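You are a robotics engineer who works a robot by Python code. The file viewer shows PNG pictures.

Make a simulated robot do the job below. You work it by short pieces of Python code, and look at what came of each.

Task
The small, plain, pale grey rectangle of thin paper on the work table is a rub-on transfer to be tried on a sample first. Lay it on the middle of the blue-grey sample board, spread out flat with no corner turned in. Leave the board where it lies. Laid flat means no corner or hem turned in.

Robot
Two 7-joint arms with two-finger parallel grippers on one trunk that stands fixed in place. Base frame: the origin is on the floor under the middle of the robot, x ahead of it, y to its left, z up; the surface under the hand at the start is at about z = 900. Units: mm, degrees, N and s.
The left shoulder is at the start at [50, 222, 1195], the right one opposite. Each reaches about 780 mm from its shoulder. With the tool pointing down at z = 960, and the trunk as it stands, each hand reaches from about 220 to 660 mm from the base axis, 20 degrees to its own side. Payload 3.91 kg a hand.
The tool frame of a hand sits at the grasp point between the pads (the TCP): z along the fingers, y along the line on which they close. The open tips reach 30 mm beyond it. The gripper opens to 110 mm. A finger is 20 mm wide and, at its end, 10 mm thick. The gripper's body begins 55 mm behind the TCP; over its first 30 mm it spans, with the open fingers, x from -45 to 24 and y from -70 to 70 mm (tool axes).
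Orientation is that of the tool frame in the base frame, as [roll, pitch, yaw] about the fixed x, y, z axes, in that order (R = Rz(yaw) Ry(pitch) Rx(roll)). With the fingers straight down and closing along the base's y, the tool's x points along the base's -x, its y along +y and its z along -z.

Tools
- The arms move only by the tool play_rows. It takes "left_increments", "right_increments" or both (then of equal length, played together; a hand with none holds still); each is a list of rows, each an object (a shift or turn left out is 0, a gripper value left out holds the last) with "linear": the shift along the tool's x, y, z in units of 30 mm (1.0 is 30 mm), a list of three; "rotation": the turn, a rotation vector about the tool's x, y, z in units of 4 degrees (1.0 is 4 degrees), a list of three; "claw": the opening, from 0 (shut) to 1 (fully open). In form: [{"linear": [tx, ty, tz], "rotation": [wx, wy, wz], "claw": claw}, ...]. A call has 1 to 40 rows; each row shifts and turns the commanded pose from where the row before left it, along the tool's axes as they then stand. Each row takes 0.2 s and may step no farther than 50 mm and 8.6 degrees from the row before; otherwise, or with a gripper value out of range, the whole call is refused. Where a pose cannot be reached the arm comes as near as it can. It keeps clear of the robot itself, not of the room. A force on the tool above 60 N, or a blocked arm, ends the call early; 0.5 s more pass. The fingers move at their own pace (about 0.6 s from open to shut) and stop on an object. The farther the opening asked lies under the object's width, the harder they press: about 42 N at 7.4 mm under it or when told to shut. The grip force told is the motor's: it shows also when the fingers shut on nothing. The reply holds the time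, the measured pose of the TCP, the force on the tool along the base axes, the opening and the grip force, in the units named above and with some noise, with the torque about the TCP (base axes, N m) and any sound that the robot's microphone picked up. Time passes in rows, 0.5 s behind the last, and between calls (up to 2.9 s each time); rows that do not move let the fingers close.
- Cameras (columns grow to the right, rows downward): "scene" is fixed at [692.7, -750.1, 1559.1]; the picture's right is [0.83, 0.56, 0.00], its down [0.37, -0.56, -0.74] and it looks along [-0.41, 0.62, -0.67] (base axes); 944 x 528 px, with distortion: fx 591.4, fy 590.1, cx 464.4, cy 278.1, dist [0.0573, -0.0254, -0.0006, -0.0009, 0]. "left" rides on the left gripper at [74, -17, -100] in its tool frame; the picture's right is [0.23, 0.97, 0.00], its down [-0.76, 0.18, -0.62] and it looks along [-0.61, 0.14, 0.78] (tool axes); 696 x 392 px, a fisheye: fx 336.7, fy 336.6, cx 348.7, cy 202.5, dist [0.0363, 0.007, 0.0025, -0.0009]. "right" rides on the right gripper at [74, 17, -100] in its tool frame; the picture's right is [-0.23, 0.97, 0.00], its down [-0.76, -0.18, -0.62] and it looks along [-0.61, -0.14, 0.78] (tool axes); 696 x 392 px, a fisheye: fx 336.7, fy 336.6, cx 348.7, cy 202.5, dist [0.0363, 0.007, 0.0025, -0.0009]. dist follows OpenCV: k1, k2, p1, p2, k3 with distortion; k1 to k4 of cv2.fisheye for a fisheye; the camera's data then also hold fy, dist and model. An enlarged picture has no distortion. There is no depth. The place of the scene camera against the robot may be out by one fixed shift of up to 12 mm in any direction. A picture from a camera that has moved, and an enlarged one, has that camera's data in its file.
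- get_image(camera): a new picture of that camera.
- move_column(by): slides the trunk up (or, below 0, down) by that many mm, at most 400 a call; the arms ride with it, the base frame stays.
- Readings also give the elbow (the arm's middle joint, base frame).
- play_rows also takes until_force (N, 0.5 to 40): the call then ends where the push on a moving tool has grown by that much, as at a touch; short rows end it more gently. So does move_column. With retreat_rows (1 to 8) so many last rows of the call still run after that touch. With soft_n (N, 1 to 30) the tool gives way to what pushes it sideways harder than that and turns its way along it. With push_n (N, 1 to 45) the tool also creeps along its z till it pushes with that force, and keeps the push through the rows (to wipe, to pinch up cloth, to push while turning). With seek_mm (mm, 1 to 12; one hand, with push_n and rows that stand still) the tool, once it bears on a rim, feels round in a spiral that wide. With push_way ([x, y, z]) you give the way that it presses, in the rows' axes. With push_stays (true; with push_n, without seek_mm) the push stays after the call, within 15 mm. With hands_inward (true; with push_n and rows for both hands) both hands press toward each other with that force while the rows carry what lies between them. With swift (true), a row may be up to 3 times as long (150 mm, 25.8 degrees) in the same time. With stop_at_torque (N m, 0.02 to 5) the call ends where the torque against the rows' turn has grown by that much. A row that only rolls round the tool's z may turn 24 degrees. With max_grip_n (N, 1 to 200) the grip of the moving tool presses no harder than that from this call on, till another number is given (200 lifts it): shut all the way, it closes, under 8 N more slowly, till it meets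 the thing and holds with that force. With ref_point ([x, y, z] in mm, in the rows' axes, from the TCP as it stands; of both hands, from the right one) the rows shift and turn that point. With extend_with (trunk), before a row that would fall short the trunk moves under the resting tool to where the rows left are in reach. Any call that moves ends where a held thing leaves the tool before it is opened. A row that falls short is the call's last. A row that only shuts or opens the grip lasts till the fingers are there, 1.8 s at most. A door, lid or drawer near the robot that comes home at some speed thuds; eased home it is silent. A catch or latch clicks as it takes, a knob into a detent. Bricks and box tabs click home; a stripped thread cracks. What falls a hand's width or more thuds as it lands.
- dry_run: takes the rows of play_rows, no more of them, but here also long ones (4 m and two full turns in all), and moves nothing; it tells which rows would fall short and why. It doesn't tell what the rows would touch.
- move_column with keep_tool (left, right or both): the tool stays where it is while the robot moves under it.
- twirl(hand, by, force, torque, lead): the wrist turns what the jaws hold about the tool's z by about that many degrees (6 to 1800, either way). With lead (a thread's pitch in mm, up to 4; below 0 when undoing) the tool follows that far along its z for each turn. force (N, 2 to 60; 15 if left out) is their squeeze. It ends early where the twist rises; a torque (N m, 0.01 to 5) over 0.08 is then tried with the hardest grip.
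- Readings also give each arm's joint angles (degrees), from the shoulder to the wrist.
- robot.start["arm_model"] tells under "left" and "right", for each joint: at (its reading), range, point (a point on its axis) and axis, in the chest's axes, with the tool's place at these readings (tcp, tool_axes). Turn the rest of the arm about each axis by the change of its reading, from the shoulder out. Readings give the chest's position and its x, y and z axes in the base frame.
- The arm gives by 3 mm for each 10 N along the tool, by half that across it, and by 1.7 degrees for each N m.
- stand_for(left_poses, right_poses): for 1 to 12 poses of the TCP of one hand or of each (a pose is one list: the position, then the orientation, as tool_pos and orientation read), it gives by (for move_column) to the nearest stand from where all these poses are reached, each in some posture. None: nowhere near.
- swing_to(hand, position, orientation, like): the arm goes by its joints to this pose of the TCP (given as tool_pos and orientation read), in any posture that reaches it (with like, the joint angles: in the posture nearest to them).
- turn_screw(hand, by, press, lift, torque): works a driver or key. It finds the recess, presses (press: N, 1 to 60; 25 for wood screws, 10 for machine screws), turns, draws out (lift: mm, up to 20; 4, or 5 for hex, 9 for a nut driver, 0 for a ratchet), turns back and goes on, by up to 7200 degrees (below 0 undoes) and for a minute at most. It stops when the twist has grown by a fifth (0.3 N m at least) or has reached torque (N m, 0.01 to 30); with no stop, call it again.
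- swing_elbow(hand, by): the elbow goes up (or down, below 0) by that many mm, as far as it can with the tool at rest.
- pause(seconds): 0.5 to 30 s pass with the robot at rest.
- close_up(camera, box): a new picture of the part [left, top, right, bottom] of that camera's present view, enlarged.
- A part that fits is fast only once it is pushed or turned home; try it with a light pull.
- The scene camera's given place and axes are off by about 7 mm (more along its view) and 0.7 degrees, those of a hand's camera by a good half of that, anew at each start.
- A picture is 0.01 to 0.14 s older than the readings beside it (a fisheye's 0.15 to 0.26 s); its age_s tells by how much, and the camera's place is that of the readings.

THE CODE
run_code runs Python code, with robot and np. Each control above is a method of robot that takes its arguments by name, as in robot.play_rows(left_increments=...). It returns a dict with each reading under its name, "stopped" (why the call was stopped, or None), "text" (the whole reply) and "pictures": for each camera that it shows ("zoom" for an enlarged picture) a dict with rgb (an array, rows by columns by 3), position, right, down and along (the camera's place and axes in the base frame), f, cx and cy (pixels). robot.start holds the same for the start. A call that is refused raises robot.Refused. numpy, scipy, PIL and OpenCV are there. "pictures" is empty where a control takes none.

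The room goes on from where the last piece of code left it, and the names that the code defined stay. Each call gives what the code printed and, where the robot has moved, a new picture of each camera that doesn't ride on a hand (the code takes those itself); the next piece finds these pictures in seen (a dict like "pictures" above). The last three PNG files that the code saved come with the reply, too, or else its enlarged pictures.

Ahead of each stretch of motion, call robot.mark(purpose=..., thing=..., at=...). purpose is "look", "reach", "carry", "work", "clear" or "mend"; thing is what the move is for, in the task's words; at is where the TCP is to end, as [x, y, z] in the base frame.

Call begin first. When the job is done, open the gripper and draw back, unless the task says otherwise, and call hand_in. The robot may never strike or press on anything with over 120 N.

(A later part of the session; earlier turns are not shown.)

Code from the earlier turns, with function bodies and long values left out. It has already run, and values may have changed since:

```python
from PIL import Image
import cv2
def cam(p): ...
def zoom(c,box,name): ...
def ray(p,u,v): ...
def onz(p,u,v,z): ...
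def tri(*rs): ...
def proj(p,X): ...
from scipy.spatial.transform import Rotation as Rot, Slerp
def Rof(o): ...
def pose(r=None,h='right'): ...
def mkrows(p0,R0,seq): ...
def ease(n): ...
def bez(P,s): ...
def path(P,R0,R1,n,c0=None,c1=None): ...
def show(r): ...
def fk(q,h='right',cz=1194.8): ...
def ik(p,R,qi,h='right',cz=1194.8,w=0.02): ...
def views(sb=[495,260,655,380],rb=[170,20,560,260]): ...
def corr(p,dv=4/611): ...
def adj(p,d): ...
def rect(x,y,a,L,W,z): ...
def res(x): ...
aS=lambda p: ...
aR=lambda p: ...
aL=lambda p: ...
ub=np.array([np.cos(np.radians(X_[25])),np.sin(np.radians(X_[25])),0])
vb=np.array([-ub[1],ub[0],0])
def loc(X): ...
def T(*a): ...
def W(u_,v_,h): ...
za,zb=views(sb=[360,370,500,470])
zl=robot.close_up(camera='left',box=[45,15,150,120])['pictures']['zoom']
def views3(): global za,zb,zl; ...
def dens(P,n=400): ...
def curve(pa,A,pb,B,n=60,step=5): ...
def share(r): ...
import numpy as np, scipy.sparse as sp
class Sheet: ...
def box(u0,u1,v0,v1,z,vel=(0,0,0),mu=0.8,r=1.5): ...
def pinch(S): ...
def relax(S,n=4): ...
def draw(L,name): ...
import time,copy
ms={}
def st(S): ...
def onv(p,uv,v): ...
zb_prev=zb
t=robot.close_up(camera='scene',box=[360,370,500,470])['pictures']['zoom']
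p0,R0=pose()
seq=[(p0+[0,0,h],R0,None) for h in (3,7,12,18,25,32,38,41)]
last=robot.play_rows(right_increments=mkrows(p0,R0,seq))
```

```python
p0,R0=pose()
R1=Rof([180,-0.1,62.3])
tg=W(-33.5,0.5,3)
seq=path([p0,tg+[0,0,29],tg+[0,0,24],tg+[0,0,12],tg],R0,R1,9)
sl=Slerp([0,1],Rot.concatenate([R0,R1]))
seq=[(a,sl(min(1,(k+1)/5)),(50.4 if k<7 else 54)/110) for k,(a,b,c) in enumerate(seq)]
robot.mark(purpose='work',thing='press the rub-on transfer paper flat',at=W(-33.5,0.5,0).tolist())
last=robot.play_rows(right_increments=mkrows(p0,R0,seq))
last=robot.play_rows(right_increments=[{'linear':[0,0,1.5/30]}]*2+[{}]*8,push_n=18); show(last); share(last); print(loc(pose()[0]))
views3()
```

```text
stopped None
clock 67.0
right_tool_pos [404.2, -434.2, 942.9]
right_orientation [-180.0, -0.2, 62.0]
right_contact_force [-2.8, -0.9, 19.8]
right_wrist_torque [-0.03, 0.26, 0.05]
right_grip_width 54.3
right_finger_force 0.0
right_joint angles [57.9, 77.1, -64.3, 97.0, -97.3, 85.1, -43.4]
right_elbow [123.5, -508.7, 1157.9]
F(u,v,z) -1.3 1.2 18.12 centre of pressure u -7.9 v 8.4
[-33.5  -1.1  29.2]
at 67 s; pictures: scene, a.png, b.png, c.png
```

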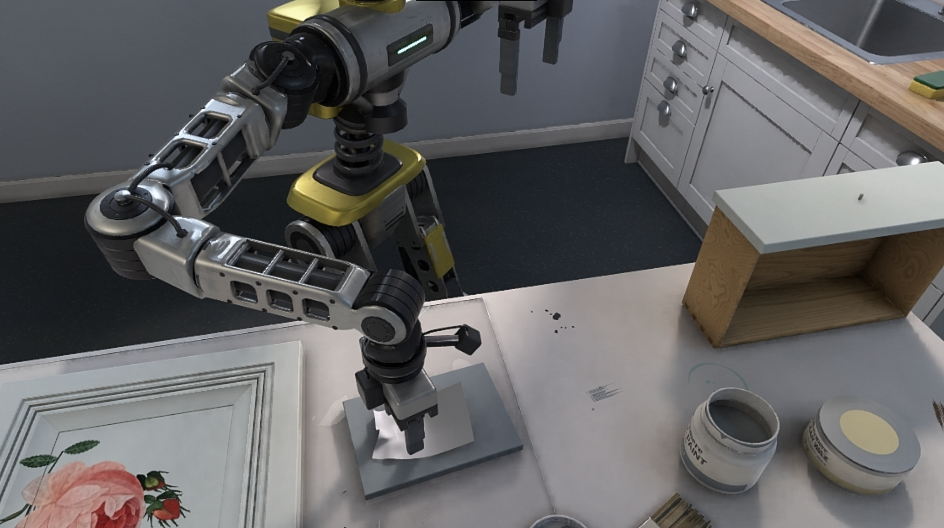

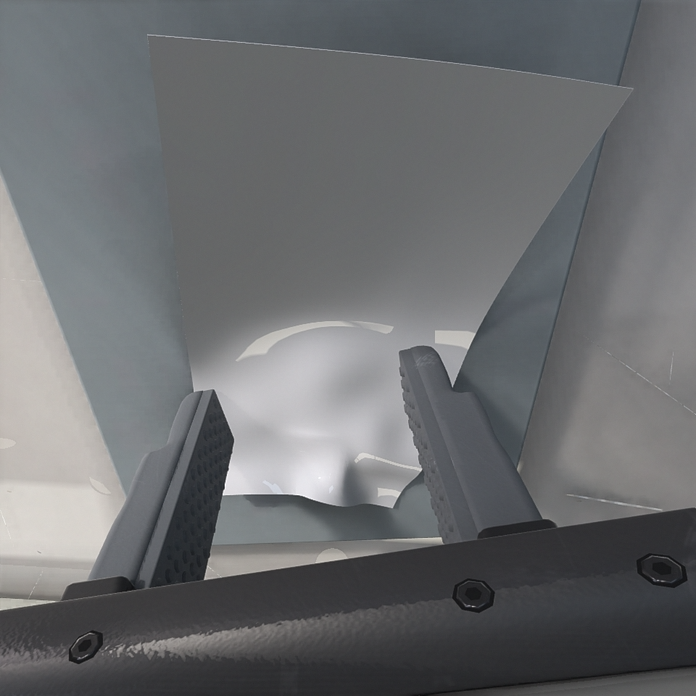

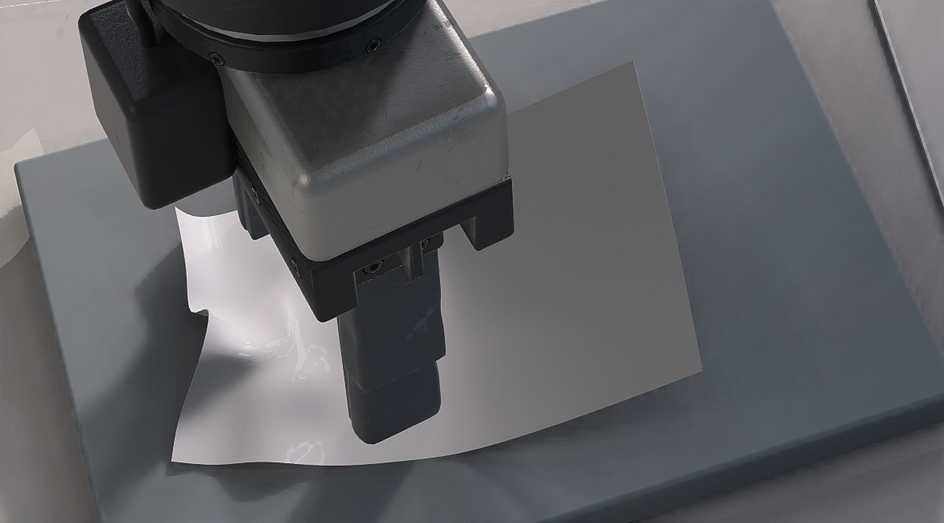

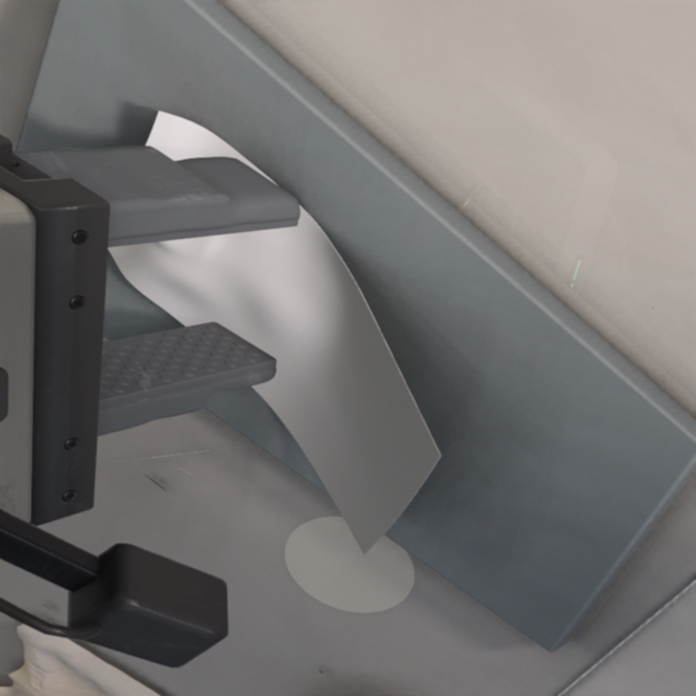

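```python
print('near long',T((aL(zl),(441,455)),(aS(zb),(634,60)),(aR(za),(147,35))))
print('far long',T((aS(zb),(703,372)),(aL(zl),(365,554)),(aR(za),(634,88))))
print('near short',T((aS(zb),(175,206)),(aL(zl),(158,111))))
print('far short',T((aS(zb),(171,461)),(aR(za),(394,508))))
z7=zoom('right',[265,90,445,225],'a.png')
zs7=zoom('scene',[362,395,447,470],'b.png')
```

```text
near long (array([48.5, 18.2, 41.7]), [0.9, 0.6, 1.3])
far long (array([ 38.2, -59.4,  26.2]), [0.7, 1.0, 1.5])
near short (array([-65.2,  35.3,  11.3]), [0.5, 0.5])
far short (array([-80.7, -27.1,   1.6]), [0.6, 0.6])
a.png 3.65 times; it has an f, cx and cy of its own {'position': array([ 453. , -376.2, 1043.4]), 'right': array([ 0.8, -0.7, -0. ]), 'down': array([-0.5, -0.6,  0.6]), 'along': array([-0.4, -0.5, -0.8]), 'f': 1230.5, 'cx': 322.6, 'cy': 523.8, 'age_s': 0.18} (696, 696, 3)
b.png 7.01 times; it has an f, cx and cy of its own {'position': array([ 692.7, -750.1, 1559.1]), 'right': array([0.8, 0.6, 0. ]), 'down': array([ 0.4, -0.6, -0.7]), 'along': array([-0.4,  0.6, -0.7]), 'f': 4146.3, 'cx': 889.9, 'cy': -818.4, 'age_s': 0.08} (523, 944, 3)
at 67 s; pictures: a.png, b.png
```

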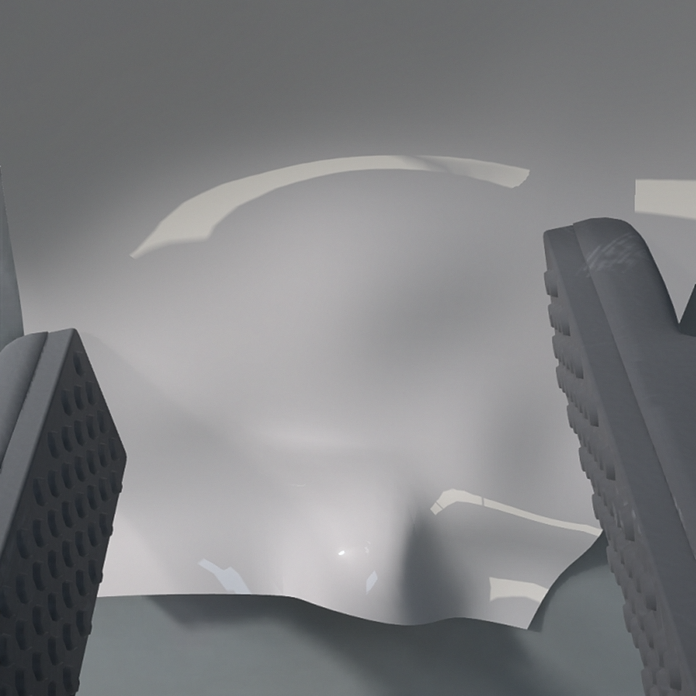

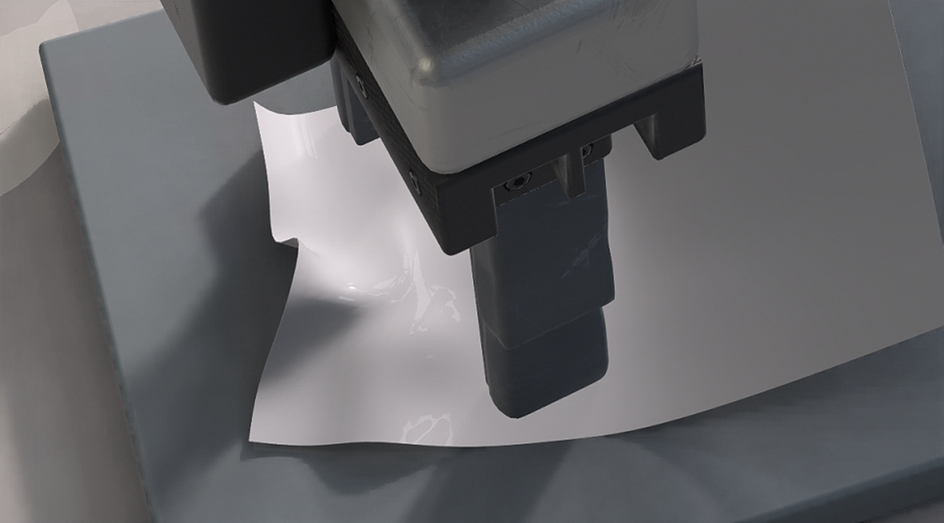

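```python
p0,R0=pose()
tg=W(-23,2.5,0); tg[2]=p0[2]
R1=Rot.from_euler('z',11,degrees=True)*R0
seq=[(p0+[0,0,3],R0,None),(p0+[0,0,3],R0,None)]+path([p0+[0,0,3],tg+[0,0,3]],R0,R1,6)
robot.mark(purpose='work',thing='slide the rub-on transfer paper to the middle of the board',at=tg.tolist())
last=robot.play_rows(right_increments=mkrows(p0,R0,seq),push_n=8); share(last)
p0,R0=pose(); print(loc(p0))
seq=[(p0+[0,0,h],R0,None) for h in (2,5,9,14,20,26,31,33)]
robot.mark(purpose='reach',thing='ripple in the rub-on transfer paper',at=(p0+[0,0,28]).tolist())
last=robot.play_rows(right_increments=mkrows(p0,R0,seq)); show(last); print(loc(pose()[0]))
views3()
```

```text
F(u,v,z) -2.1 -0.4 7.8 centre of pressure u -1.6 v 5.7
[-24.3   3.7  29.6]
stopped None
clock 70.9
right_tool_pos [405.9, -423.1, 971.5]
right_orientation [-180.0, -0.1, 73.1]
right_contact_force [-1.1, 0.1, 0.3]
right_wrist_torque [0.03, -0.01, 0.01]
right_grip_width 54.3
right_finger_force 0.0
right_joint angles [60.9, 76.6, -62.2, 99.1, -96.4, 90.4, -52.2]
right_elbow [129.9, -508.0, 1163.5]
[-23.7   4.3  57.8]
at 71 s; pictures: scene, a.png, b.png, c.png
```

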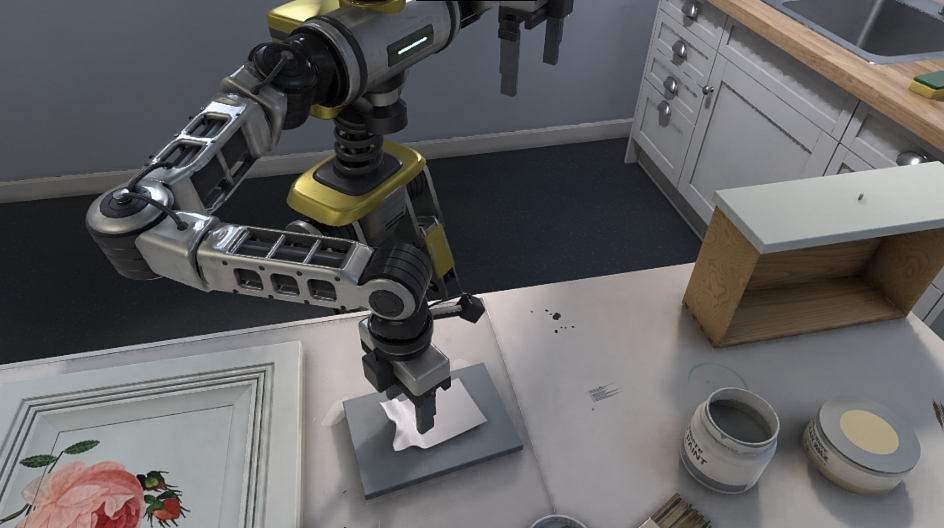

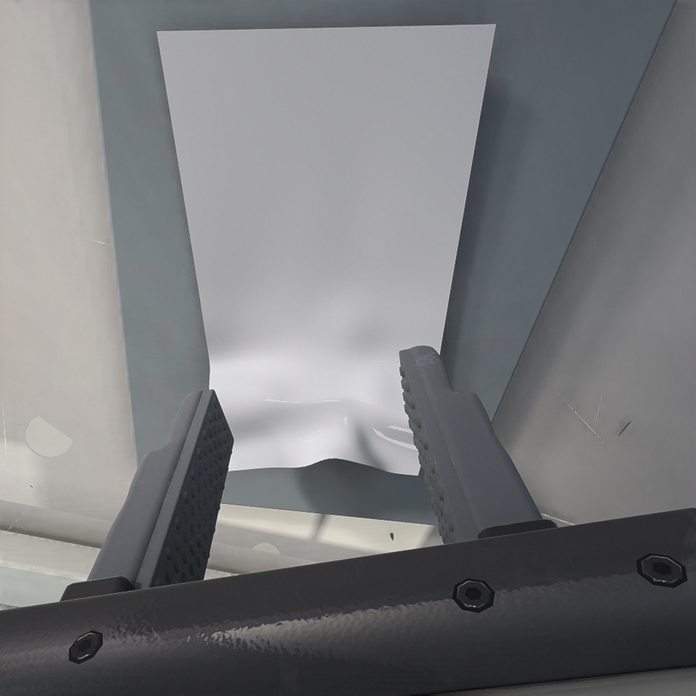

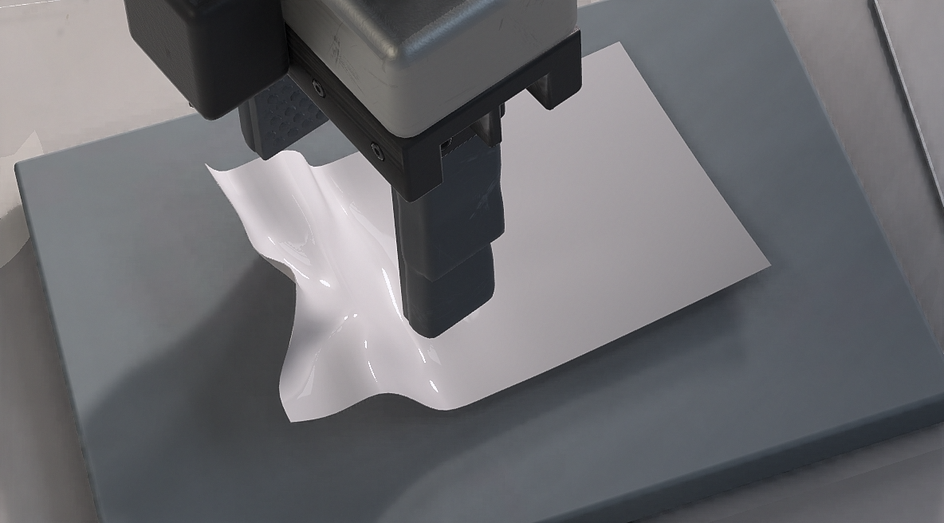

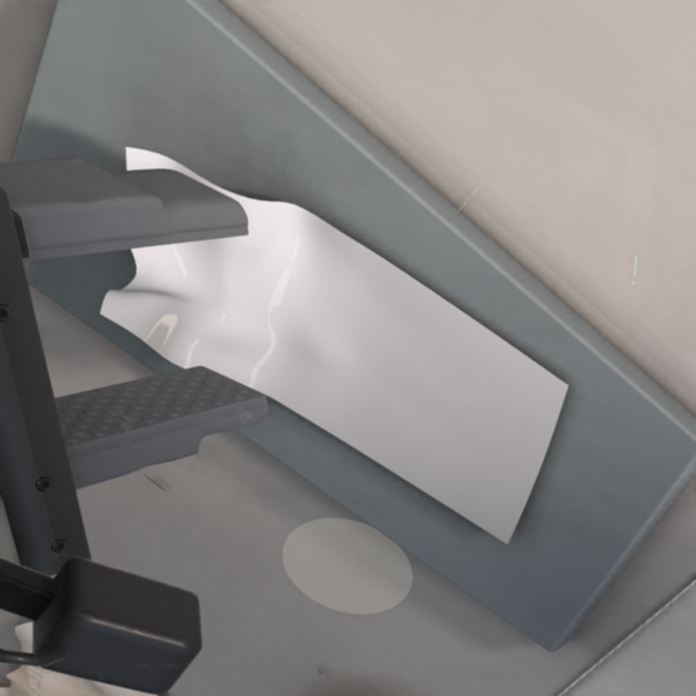

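```python
NL=T((aL(zl),(569,385)),(aS(zb),(619,42)),(aR(za),(157,31)));FL=T((aS(zb),(771,265)),(aL(zl),(508,544)),(aR(za),(496,24)))
NS=T((aS(zb),(204,163)),(aL(zl),(126,147)));FS=T((aS(zb),(290,422)),(aL(zl),(100,313)))
print(NL,FL,NS,FS,sep='\n')
def onplane(p,uv,A,B):
    o,d=ray(p,*uv); o=loc(o); d=np.array([d@ub,d@vb,d[2]]); n=np.cross(B-A,[0,0,1]); return o+d*((A-o)@n)/(d@n)
print(np.array([onplane(aS(zb),uv,FS[0],FL[0]) for uv in [(290,422),(325,417),(350,406),(370,397),(390,393),(410,399),(430,408),(450,410),(480,400),(600,347),(771,265)]]))
print('far valley',T((aS(zb),(443,410)),(aL(zl),(250,386))))
print('near valley',T((aS(zb),(313,166)),(aL(zl),(295,205))))
print('ripple',T((aR(za),(335,459)),(aL(zl),(135,275))))
z8=zoom('right',[265,90,445,225],'a.png')
zs8=zoom('scene',[372,390,457,460],'b.png')
```

```text
(array([55.9, 51.1,  4.6]), [0.0, 0.4, 0.4])
(array([ 67.7, -27.3,   8.7]), [0.4, 0.3, 0.3])
(array([-56.8,  30.3,  31.5]), [0.1, 0.1])
(array([-54.3, -40.2,  24.9]), [0.0, 0.0])
[[-54.4 -40.2  24.9]
 [-46.3 -39.3  21.3]
 [-40.2 -38.7  21.6]
 [-35.3 -38.2  21.9]
 [-30.5 -37.7  20.3]
 [-25.9 -37.2  14.5]
 [-21.3 -36.7   7.4]
 [-16.5 -36.2   3.2]
 [ -8.9 -35.4   2.2]
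 [ 22.  -32.1   3.7]
 [ 67.3 -27.4   8.7]]
far valley (array([-19.5, -39.8,  10.5]), [0.5, 0.5])
near valley (array([-29.4,  37.6,   8.1]), [0.1, 0.1])
ripple (array([-43. ,  -7.4,  34.2]), [0.8, 0.8])
a.png 3.65 times; it has an f, cx and cy of its own {'position': array([ 444.6, -358.8, 1071.3]), 'right': array([ 0.9, -0.5, -0. ]), 'down': array([-0.4, -0.7,  0.6]), 'along': array([-0.3, -0.5, -0.8]), 'f': 1230.5, 'cx': 322.6, 'cy': 523.8, 'age_s': 0.164} (696, 696, 3)
b.png 7.51 times; it has an f, cx and cy of its own {'position': array([ 692.7, -750.1, 1559.1]), 'right': array([0.8, 0.6, 0. ]), 'down': array([ 0.4, -0.6, -0.7]), 'along': array([-0.4,  0.6, -0.7]), 'f': 4441.0, 'cx': 845.0, 'cy': -839.5, 'age_s': 0.065} (523, 944, 3)
at 71 s; pictures: a.png, b.png
```

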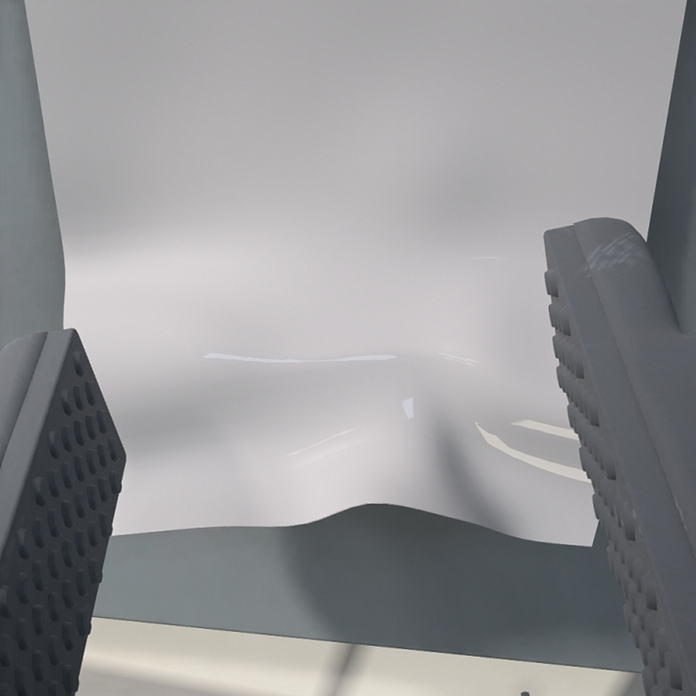

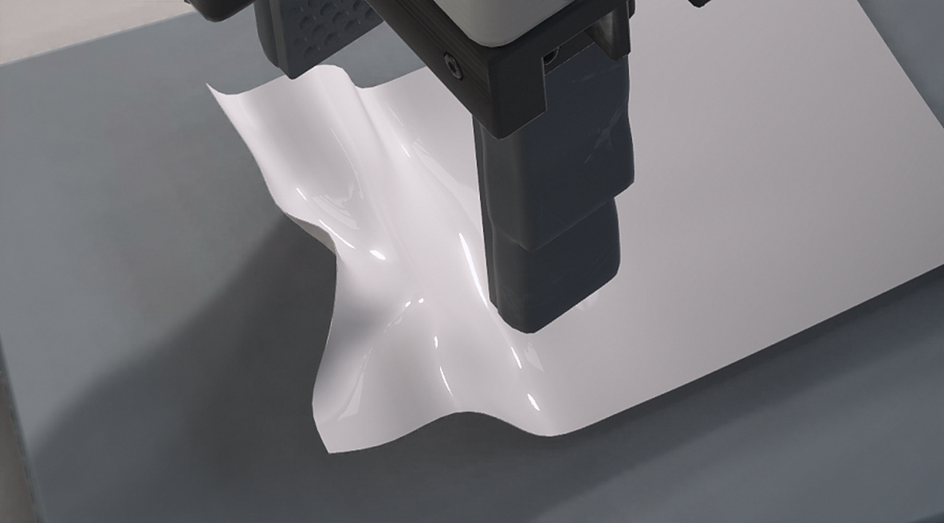

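```python
box=ms['box']; draw=ms['draw']
def mk(Y=10,ky=0.02,tau=10,L=110):
    S=ms['Sheet'](ky=10,Y=Y,L=L); S.kc=5.; S.tc=S.ty/10*ky; S.tau=tau; return S
def creep(S,dt):
    de=S.ang(S.x)-S.t0; S.t0+=(de-np.clip(de,-S.tc,S.tc))*(1-np.exp(-dt/S.tau))
def pinch2(S,hold=13):
    ms['pinch'](S); m=S.m; d=19.2
    a=np.where((m[:,0]<6)&(abs(m[:,1])<9))[0]; b=np.where((m[:,0]>49)&(m[:,0]<57)&(abs(m[:,1])<9))[0]
    for i in range(8):
        creep(S,hold/8); S.step([box(-1+d,8+d,-10,10,.2,mu=0),box(48-d,57-d,-10,10,.2,mu=0)],(np.r_[a,b],np.r_[m[a]+[d,0,0],m[b]-[d,0,0]]))
def rel(S,n=6):
    for i in range(n): S.step(it=15)
L=[];SS={};t=time.time()
for Y in (5,20,80):
    S=mk(Y); pinch2(S); L.append((f'Y{Y} pinch '+st(S),S.grid().copy())); rel(S); L.append((f'Y{Y} free '+st(S),S.grid().copy())); SS[Y]=S
draw(L,'a.png'); print(time.time()-t)
S0=aS(robot.start['pictures']['scene'])
print('tin',onz(S0,868,432,950),onz(S0,817,425,950),onz(S0,921,447,950),'lid',onz(aR(im0right),335,263,912),onz(aR(im0right),311,263,912),onz(aR(im0right),360,263,912))
```

```text
9.575873613357544
tin [ 877.6 -152.8  950. ] [ 826.7 -175.3  950. ] [ 930.  -141.8  950. ] lid [ 623.6 -463.9  912. ] [ 615.1 -503.2  912. ] [ 632.9 -423.2  912. ]
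at 71 s; pictures: a.png
```

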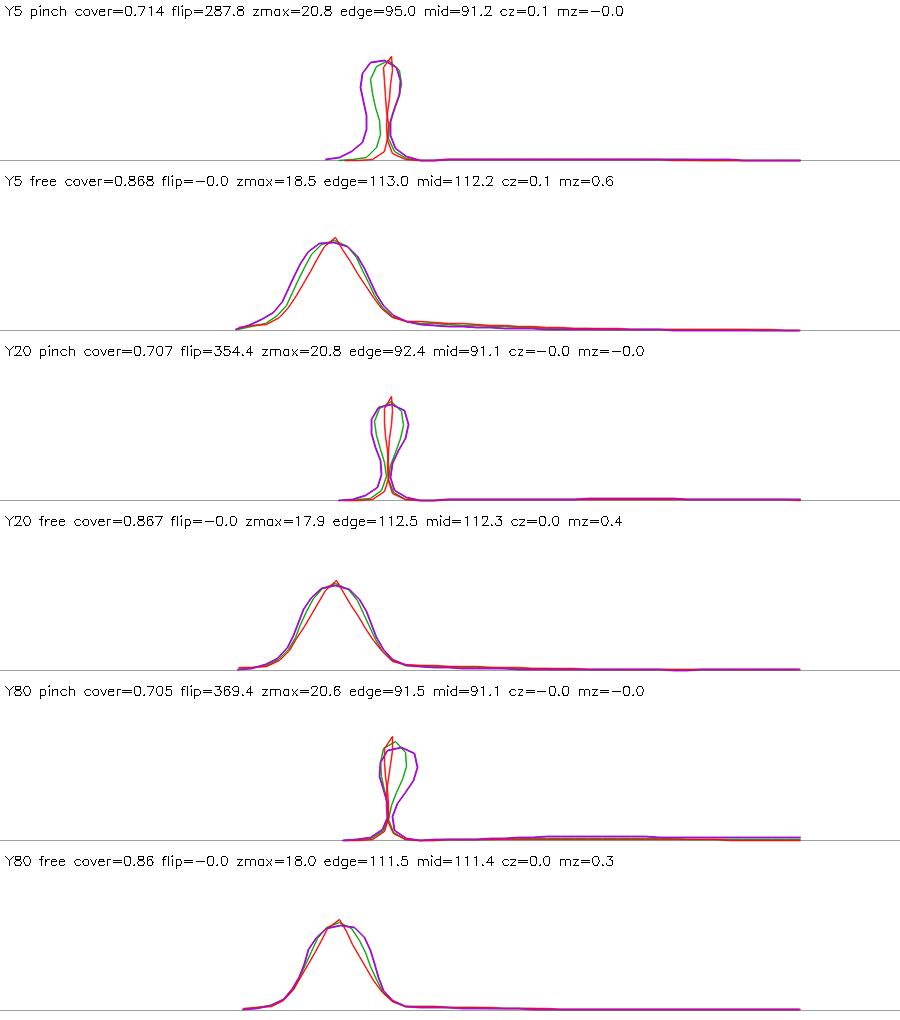

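```python
def hmap(S,title=''):
    im=np.full((330,460,3),255,np.uint8); x=S.x; c=x[-S.ny//2-1].copy()
    F=S.F; zc=x[F][:,:,2].mean(1); n=np.cross(x[F[:,1]]-x[F[:,0]],x[F[:,2]]-x[F[:,0]]); n/=np.linalg.norm(n,axis=1,keepdims=True)
    col=cv2.applyColorMap(np.uint8(np.clip(zc/30,0,1)*235+20)[:,None],cv2.COLORMAP_TURBO)[:,0]*(0.55+0.45*np.clip(n@[.5,.4,.77],0,1))[:,None]
    P=np.int32(np.c_[(x[:,0]-c[0])*3+430,180-(x[:,1]-c[1])*3])
    for k in np.argsort(zc): cv2.fillConvexPoly(im,P[F[k]],col[k].tolist())
    d=S.stats(); cv2.putText(im,title,(3,14),0,.45,(0,0,0)); cv2.putText(im,f"cov {d['cover']} zmax {d['zmax']} cz {d['cz']} mz {d['mz']}",(3,32),0,.45,(0,0,0)); return im
def tile(I,name,n=3):
    I=list(I)+[np.full_like(I[0],255)]*(-len(I)%n); cv2.imwrite(name,np.vstack([np.hstack(I[i:i+n]) for i in range(0,len(I),n)]))
def square(S):
    g=S.grid(); d=g[-1,-1]-g[-1,0]; a=np.arctan2(d[0],d[1]); c=g[-1,S.ny//2].copy(); c[2]=0
    S.x=Rot.from_euler('z',a).apply(S.x-c)+[129.5,0,0]
def stamp(S,rects,hold,I=None,name='',mu=0.8):
    z=0.3
    for r in rects:
        k=(S.x[:,0]>r[0]-2)&(S.x[:,0]<r[1]+2)&(S.x[:,1]>r[2]-2)&(S.x[:,1]<r[3]+2)
        if k.any(): z=max(z,S.x[k,2].max()+.3)
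    zs=np.linspace(z,0.05,int(z/0.8)+3)
    for a,b in zip(zs[:-1],zs[1:]): S.step([box(*r,b,(0,0,b-a),mu) for r in rects],it=6)
    n=6
    for i in range(n): creep(S,hold/n); S.step([box(*r,0.05,mu=mu) for r in rects])
    if I is not None: I.append(hmap(S,name+' pressed'))
    for b in np.arange(1,30,2.): S.step([box(*r,b,mu=0) for r in rects],it=4)
    rel(S,4); square(S)
    if I is not None: I.append(hmap(S,name+' free'))
def uat(S,s,v=0): g=S.grid(); return g[int(round(s/129.5*(S.nx-1))),int(round((v+40)/80*(S.ny-1))),0]
def two(u_,op,v=0): return [(u_-10,u_+10,v+op/2,v+op/2+9),(u_-10,u_+10,v-op/2-9,v-op/2)]
t=time.time(); I=[]
S=copy.deepcopy(SS[5]); square(S)
stamp(S,two(uat(S,28),0),3,I,'centre'); stamp(S,two(uat(S,28,28),50),8,I,'arch'); stamp(S,two(uat(S,43,28),52),5,I,'valley')
Snow=S; tile(I,'a.png',2); print(time.time()-t)
```

```text
6.25470495223999
at 71 s; pictures: a.png
```

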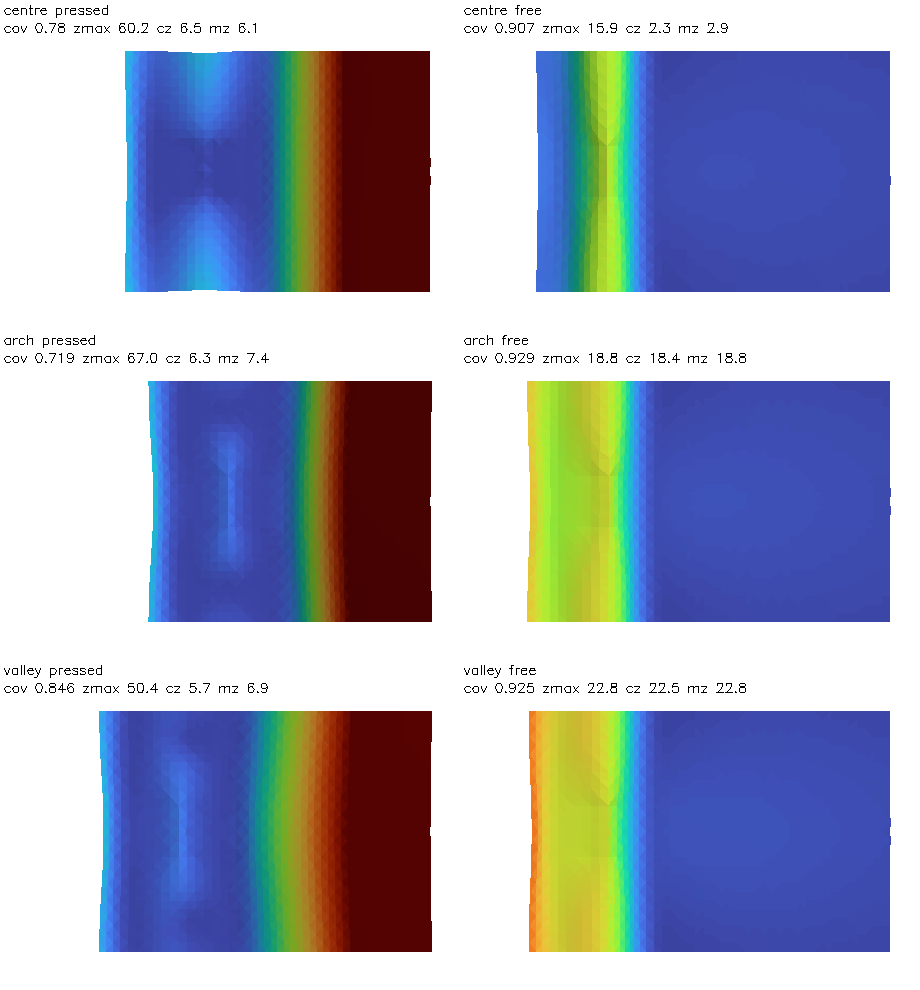

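```python
p0,R0=pose()
R1=Rof([180,0.1,60.4])
tg=W(-17.5,0.3,3)
seq=path([p0,tg+[0,0,26],tg+[0,0,24],tg+[0,0,14],tg],R0,R1,10)
sl=Slerp([0,1],Rot.concatenate([R0,R1]))
seq=[(a,sl(min(1,(k+1)/5)),[50,42,35,30,30,30,30,30,30,30][k]/110) for k,(a,b,c) in enumerate(seq)]
robot.mark(purpose='work',thing='press the rub-on transfer paper flat',at=W(-17.5,0.3,0).tolist())
last=robot.play_rows(right_increments=mkrows(p0,R0,seq)); print(loc(pose()[0]))
for s_ in (1,2,3,4):
    last=robot.pause(seconds=s_); print(last['clock'],last['right_mean force'],loc(pose()[0]))
views3()
```

```text
[-17.5  -0.3  32.8]
74.2 [-0.11, -0.01, -0.1] [-17.6  -0.2  32.9]
76.2 [0.11, 0.0, 0.22] [-17.6  -0.2  32.9]
79.2 [0.08, 0.15, 0.01] [-17.6  -0.2  32.9]
83.2 [0.05, 0.09, 0.08] [-17.6  -0.2  32.9]
at 83 s; pictures: scene, a.png, b.png, c.png
```

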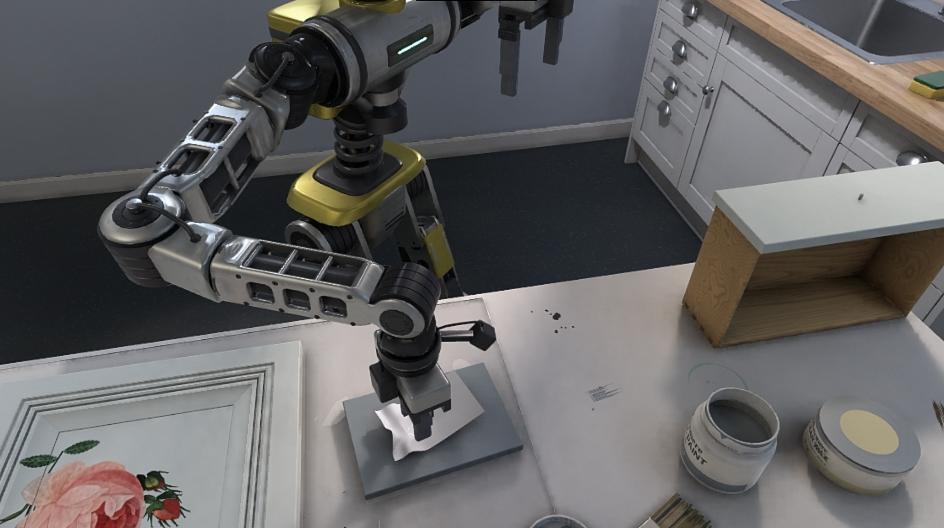

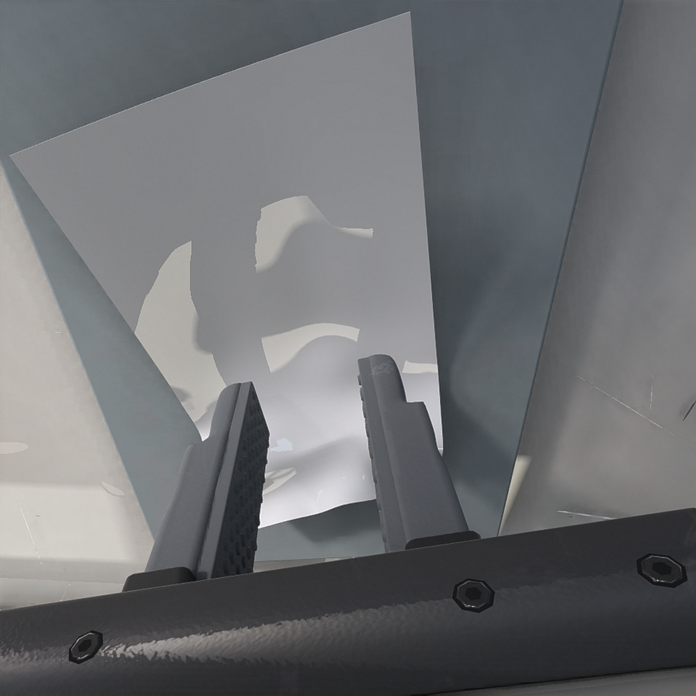

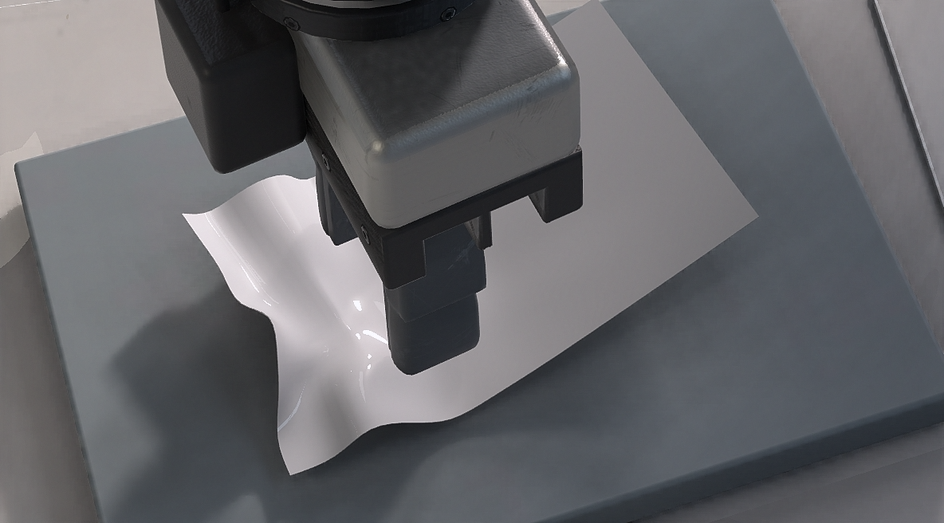

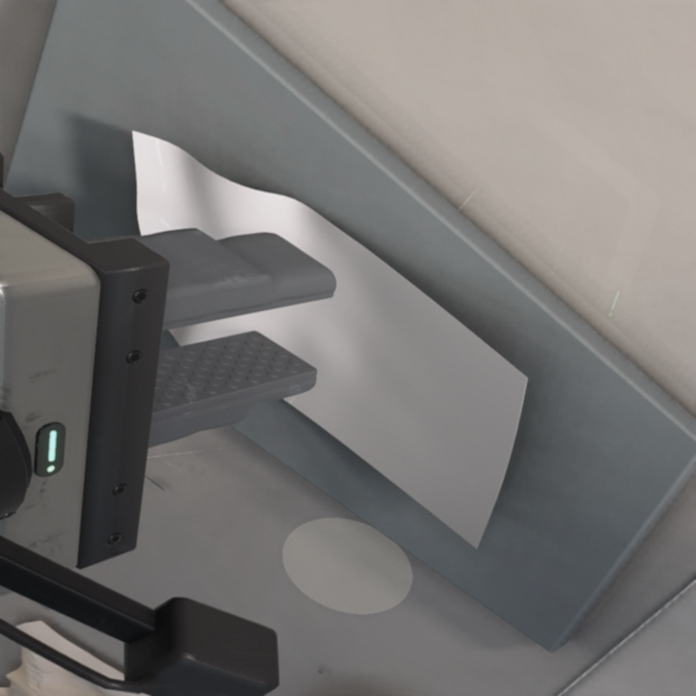

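```python
last=robot.play_rows(right_increments=[{'linear':[0,0,1.5/30]}]*2+[{}]*6,push_n=18); show(last); share(last); print(loc(pose()[0]))
views3()
```

```text
stopped None
clock 85.0
right_tool_pos [413.5, -422.3, 943.6]
right_orientation [180.0, 0.0, 60.7]
right_contact_force [-1.3, 0.1, 18.9]
right_wrist_torque [0.13, 0.16, 0.02]
right_grip_width 30.0
right_finger_force 0.0
right_joint angles [57.8, 74.1, -63.0, 96.3, -98.7, 86.8, -40.4]
right_elbow [138.8, -505.7, 1151.2]
F(u,v,z) -1.1 1.5 18.4 centre of pressure u 2.1 v 8.8
[-18.4  -1.2  29.9]
at 85 s; pictures: scene, a.png, b.png, c.png
```

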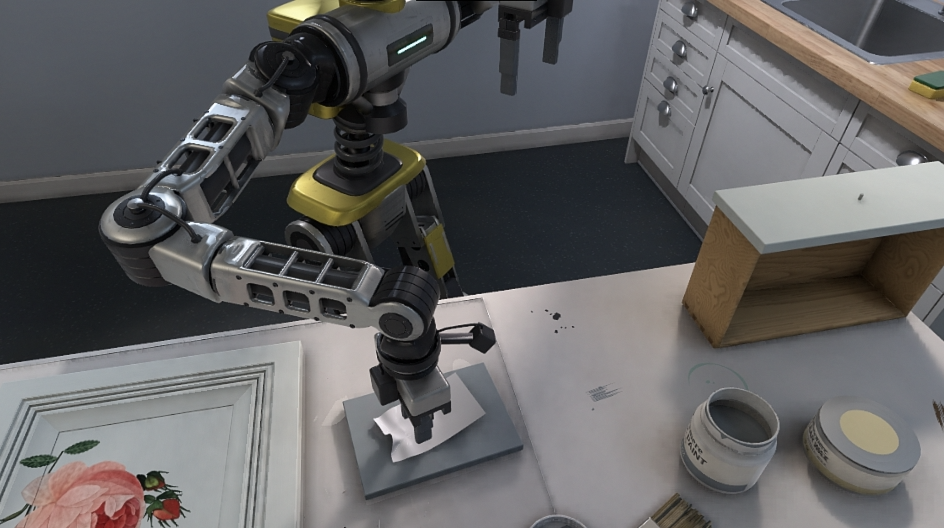

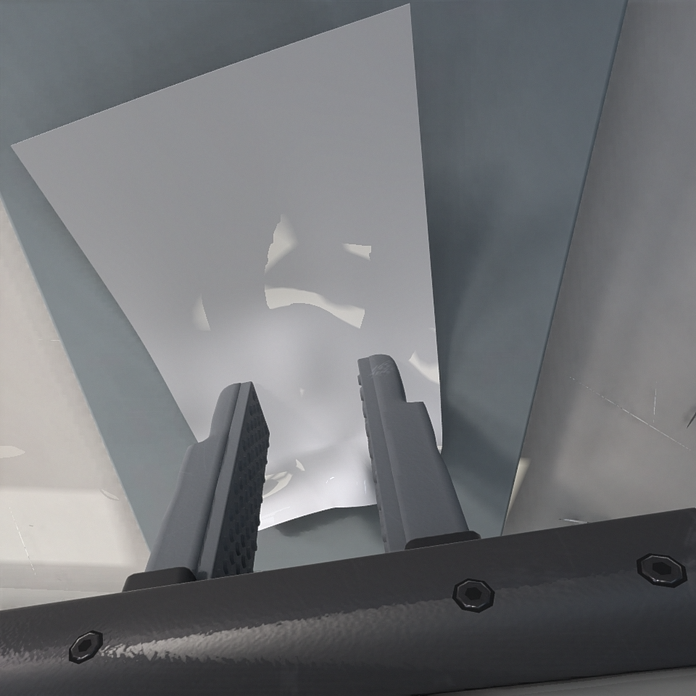

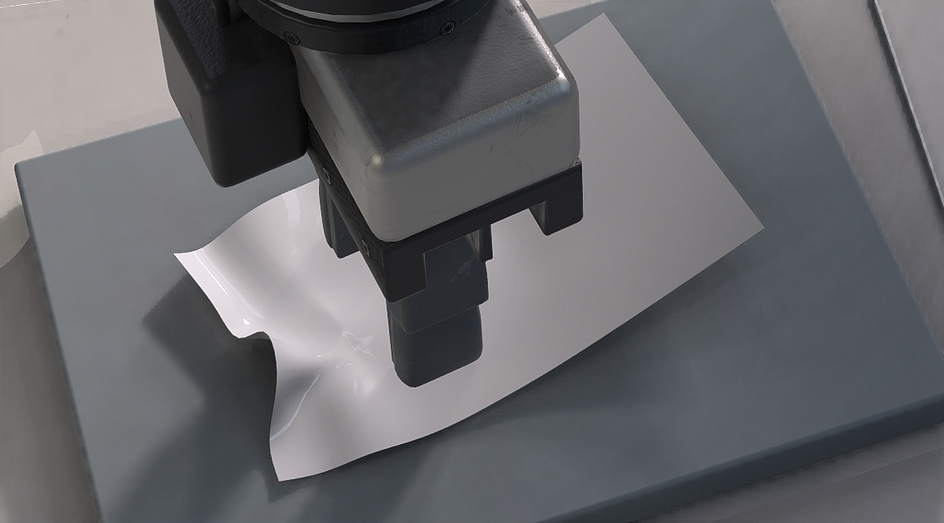

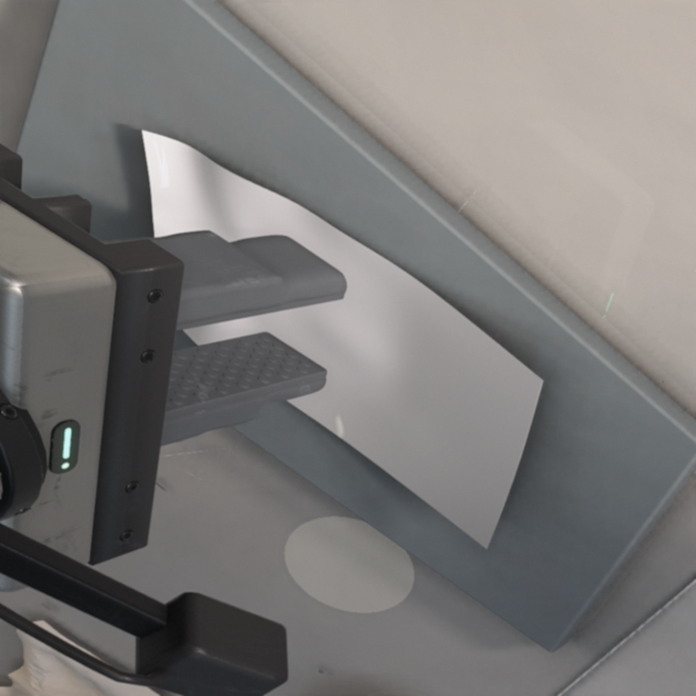

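```python
def corners(pn):
    for n,d in pn.items():
        a=[({'s':aS(zb),'l':aL(zl),'r':aR(za)}[k],uv) for k,uv in d.items()]; print(n,T(*a))
corners({'NL':dict(s=(604,14),l=(544,380),r=(11,146)),'FL':dict(s=(764,226),l=(487,549),r=(409,2)),'NS':dict(s=(173,253),l=(141,129))})
zb_prev=zb
last=robot.pause(seconds=30); share(last)
views3()
Image.fromarray(np.uint8(np.clip(128+3*(zb['rgb'].astype(int)-zb_prev['rgb']),0,255))).save('c.png')
```

```text
NL (array([52.4, 54.9, 12.9]), [0.4, 0.6, 0.4])
FL (array([ 66.8, -23.5,  19.4]), [0.3, 0.7, 0.8])
NS (array([-68.6,  24.9,   7.6]), [0.6, 0.6])
F(u,v,z) -0.2 0.1 18.29 centre of pressure u -0.9 v 7.8
at 115 s; pictures: scene, a.png, b.png, c.png
```

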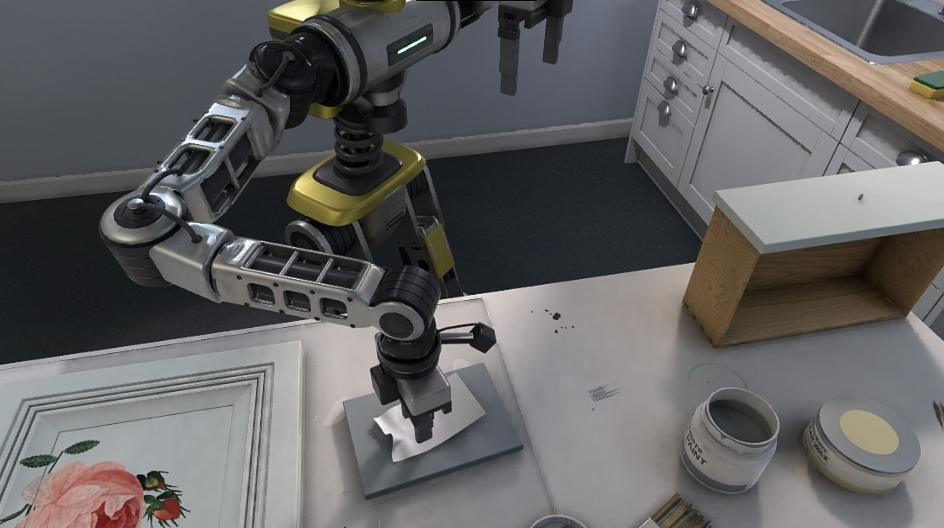

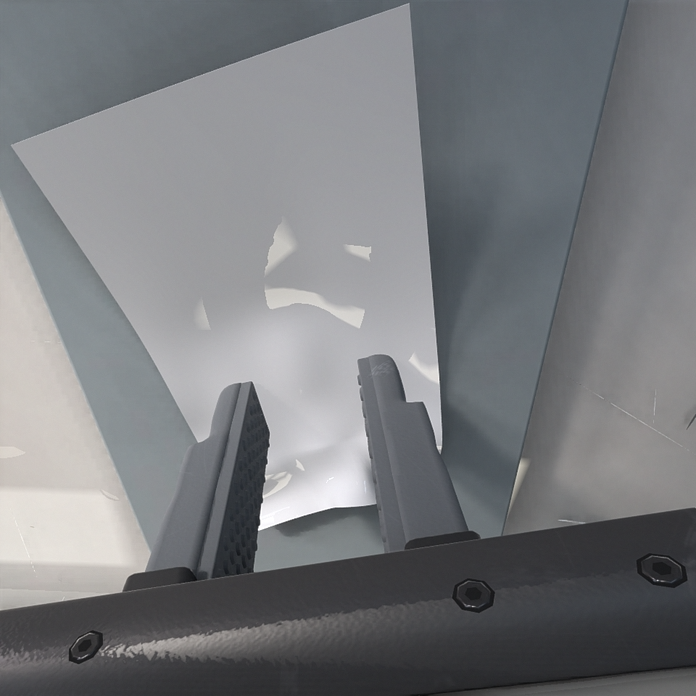

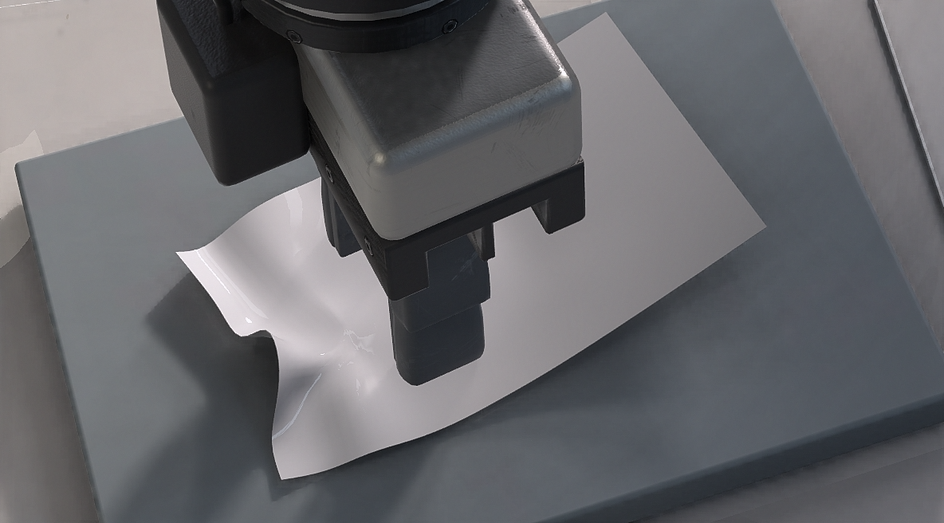

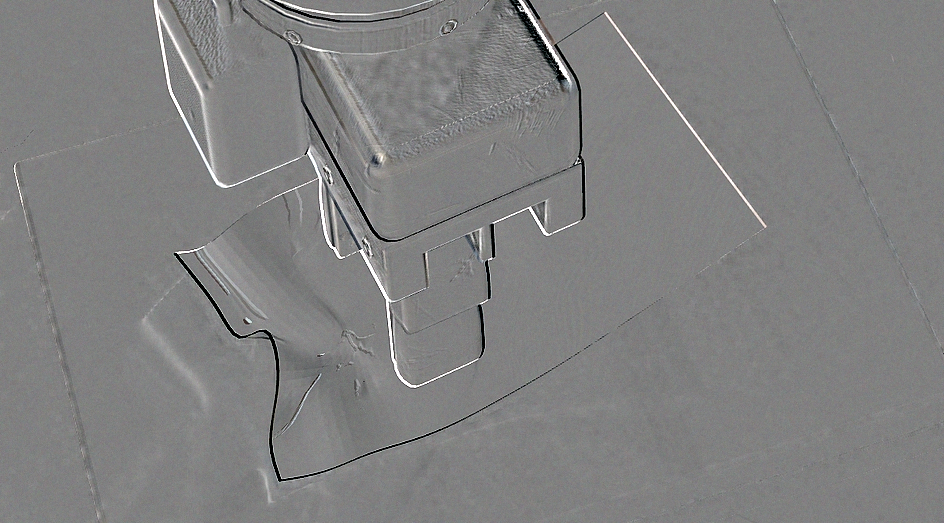

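```python
z9=zoom('right',[300,130,420,230],'a.png')
zs9=zoom('scene',[368,410,438,468],'b.png')
zl9=zoom('left',[55,25,105,75],'c.png')
```

```text
a.png 5.66 times; it has an f, cx and cy of its own {'position': array([ 464.3, -364.9, 1043.9]), 'right': array([ 0.7, -0.7,  0. ]), 'down': array([-0.5, -0.6,  0.6]), 'along': array([-0.4, -0.5, -0.8]), 'f': 1906.8, 'cx': 281.0, 'cy': 479.4, 'age_s': 0.165} (696, 696, 3)
b.png 9.07 times; it has an f, cx and cy of its own {'position': array([ 692.7, -750.1, 1559.1]), 'right': array([0.8, 0.6, 0. ]), 'down': array([ 0.4, -0.6, -0.7]), 'along': array([-0.4,  0.6, -0.7]), 'f': 5365.4, 'cx': 1025.8, 'cy': -1194.6, 'age_s': 0.099} (523, 944, 3)
c.png 5.67 times; it has an f, cx and cy of its own {'position': array([ 264.4,  -46.6, 1339.1]), 'right': array([-0.2,  1. , -0. ]), 'down': array([0.8, 0.2, 0.6]), 'along': array([ 0.6,  0.1, -0.8]), 'f': 1909.1, 'cx': 2423.1, 'cy': 1532.6, 'age_s': 0.213} (696, 696, 3)
at 115 s; pictures: a.png, b.png, c.png
```

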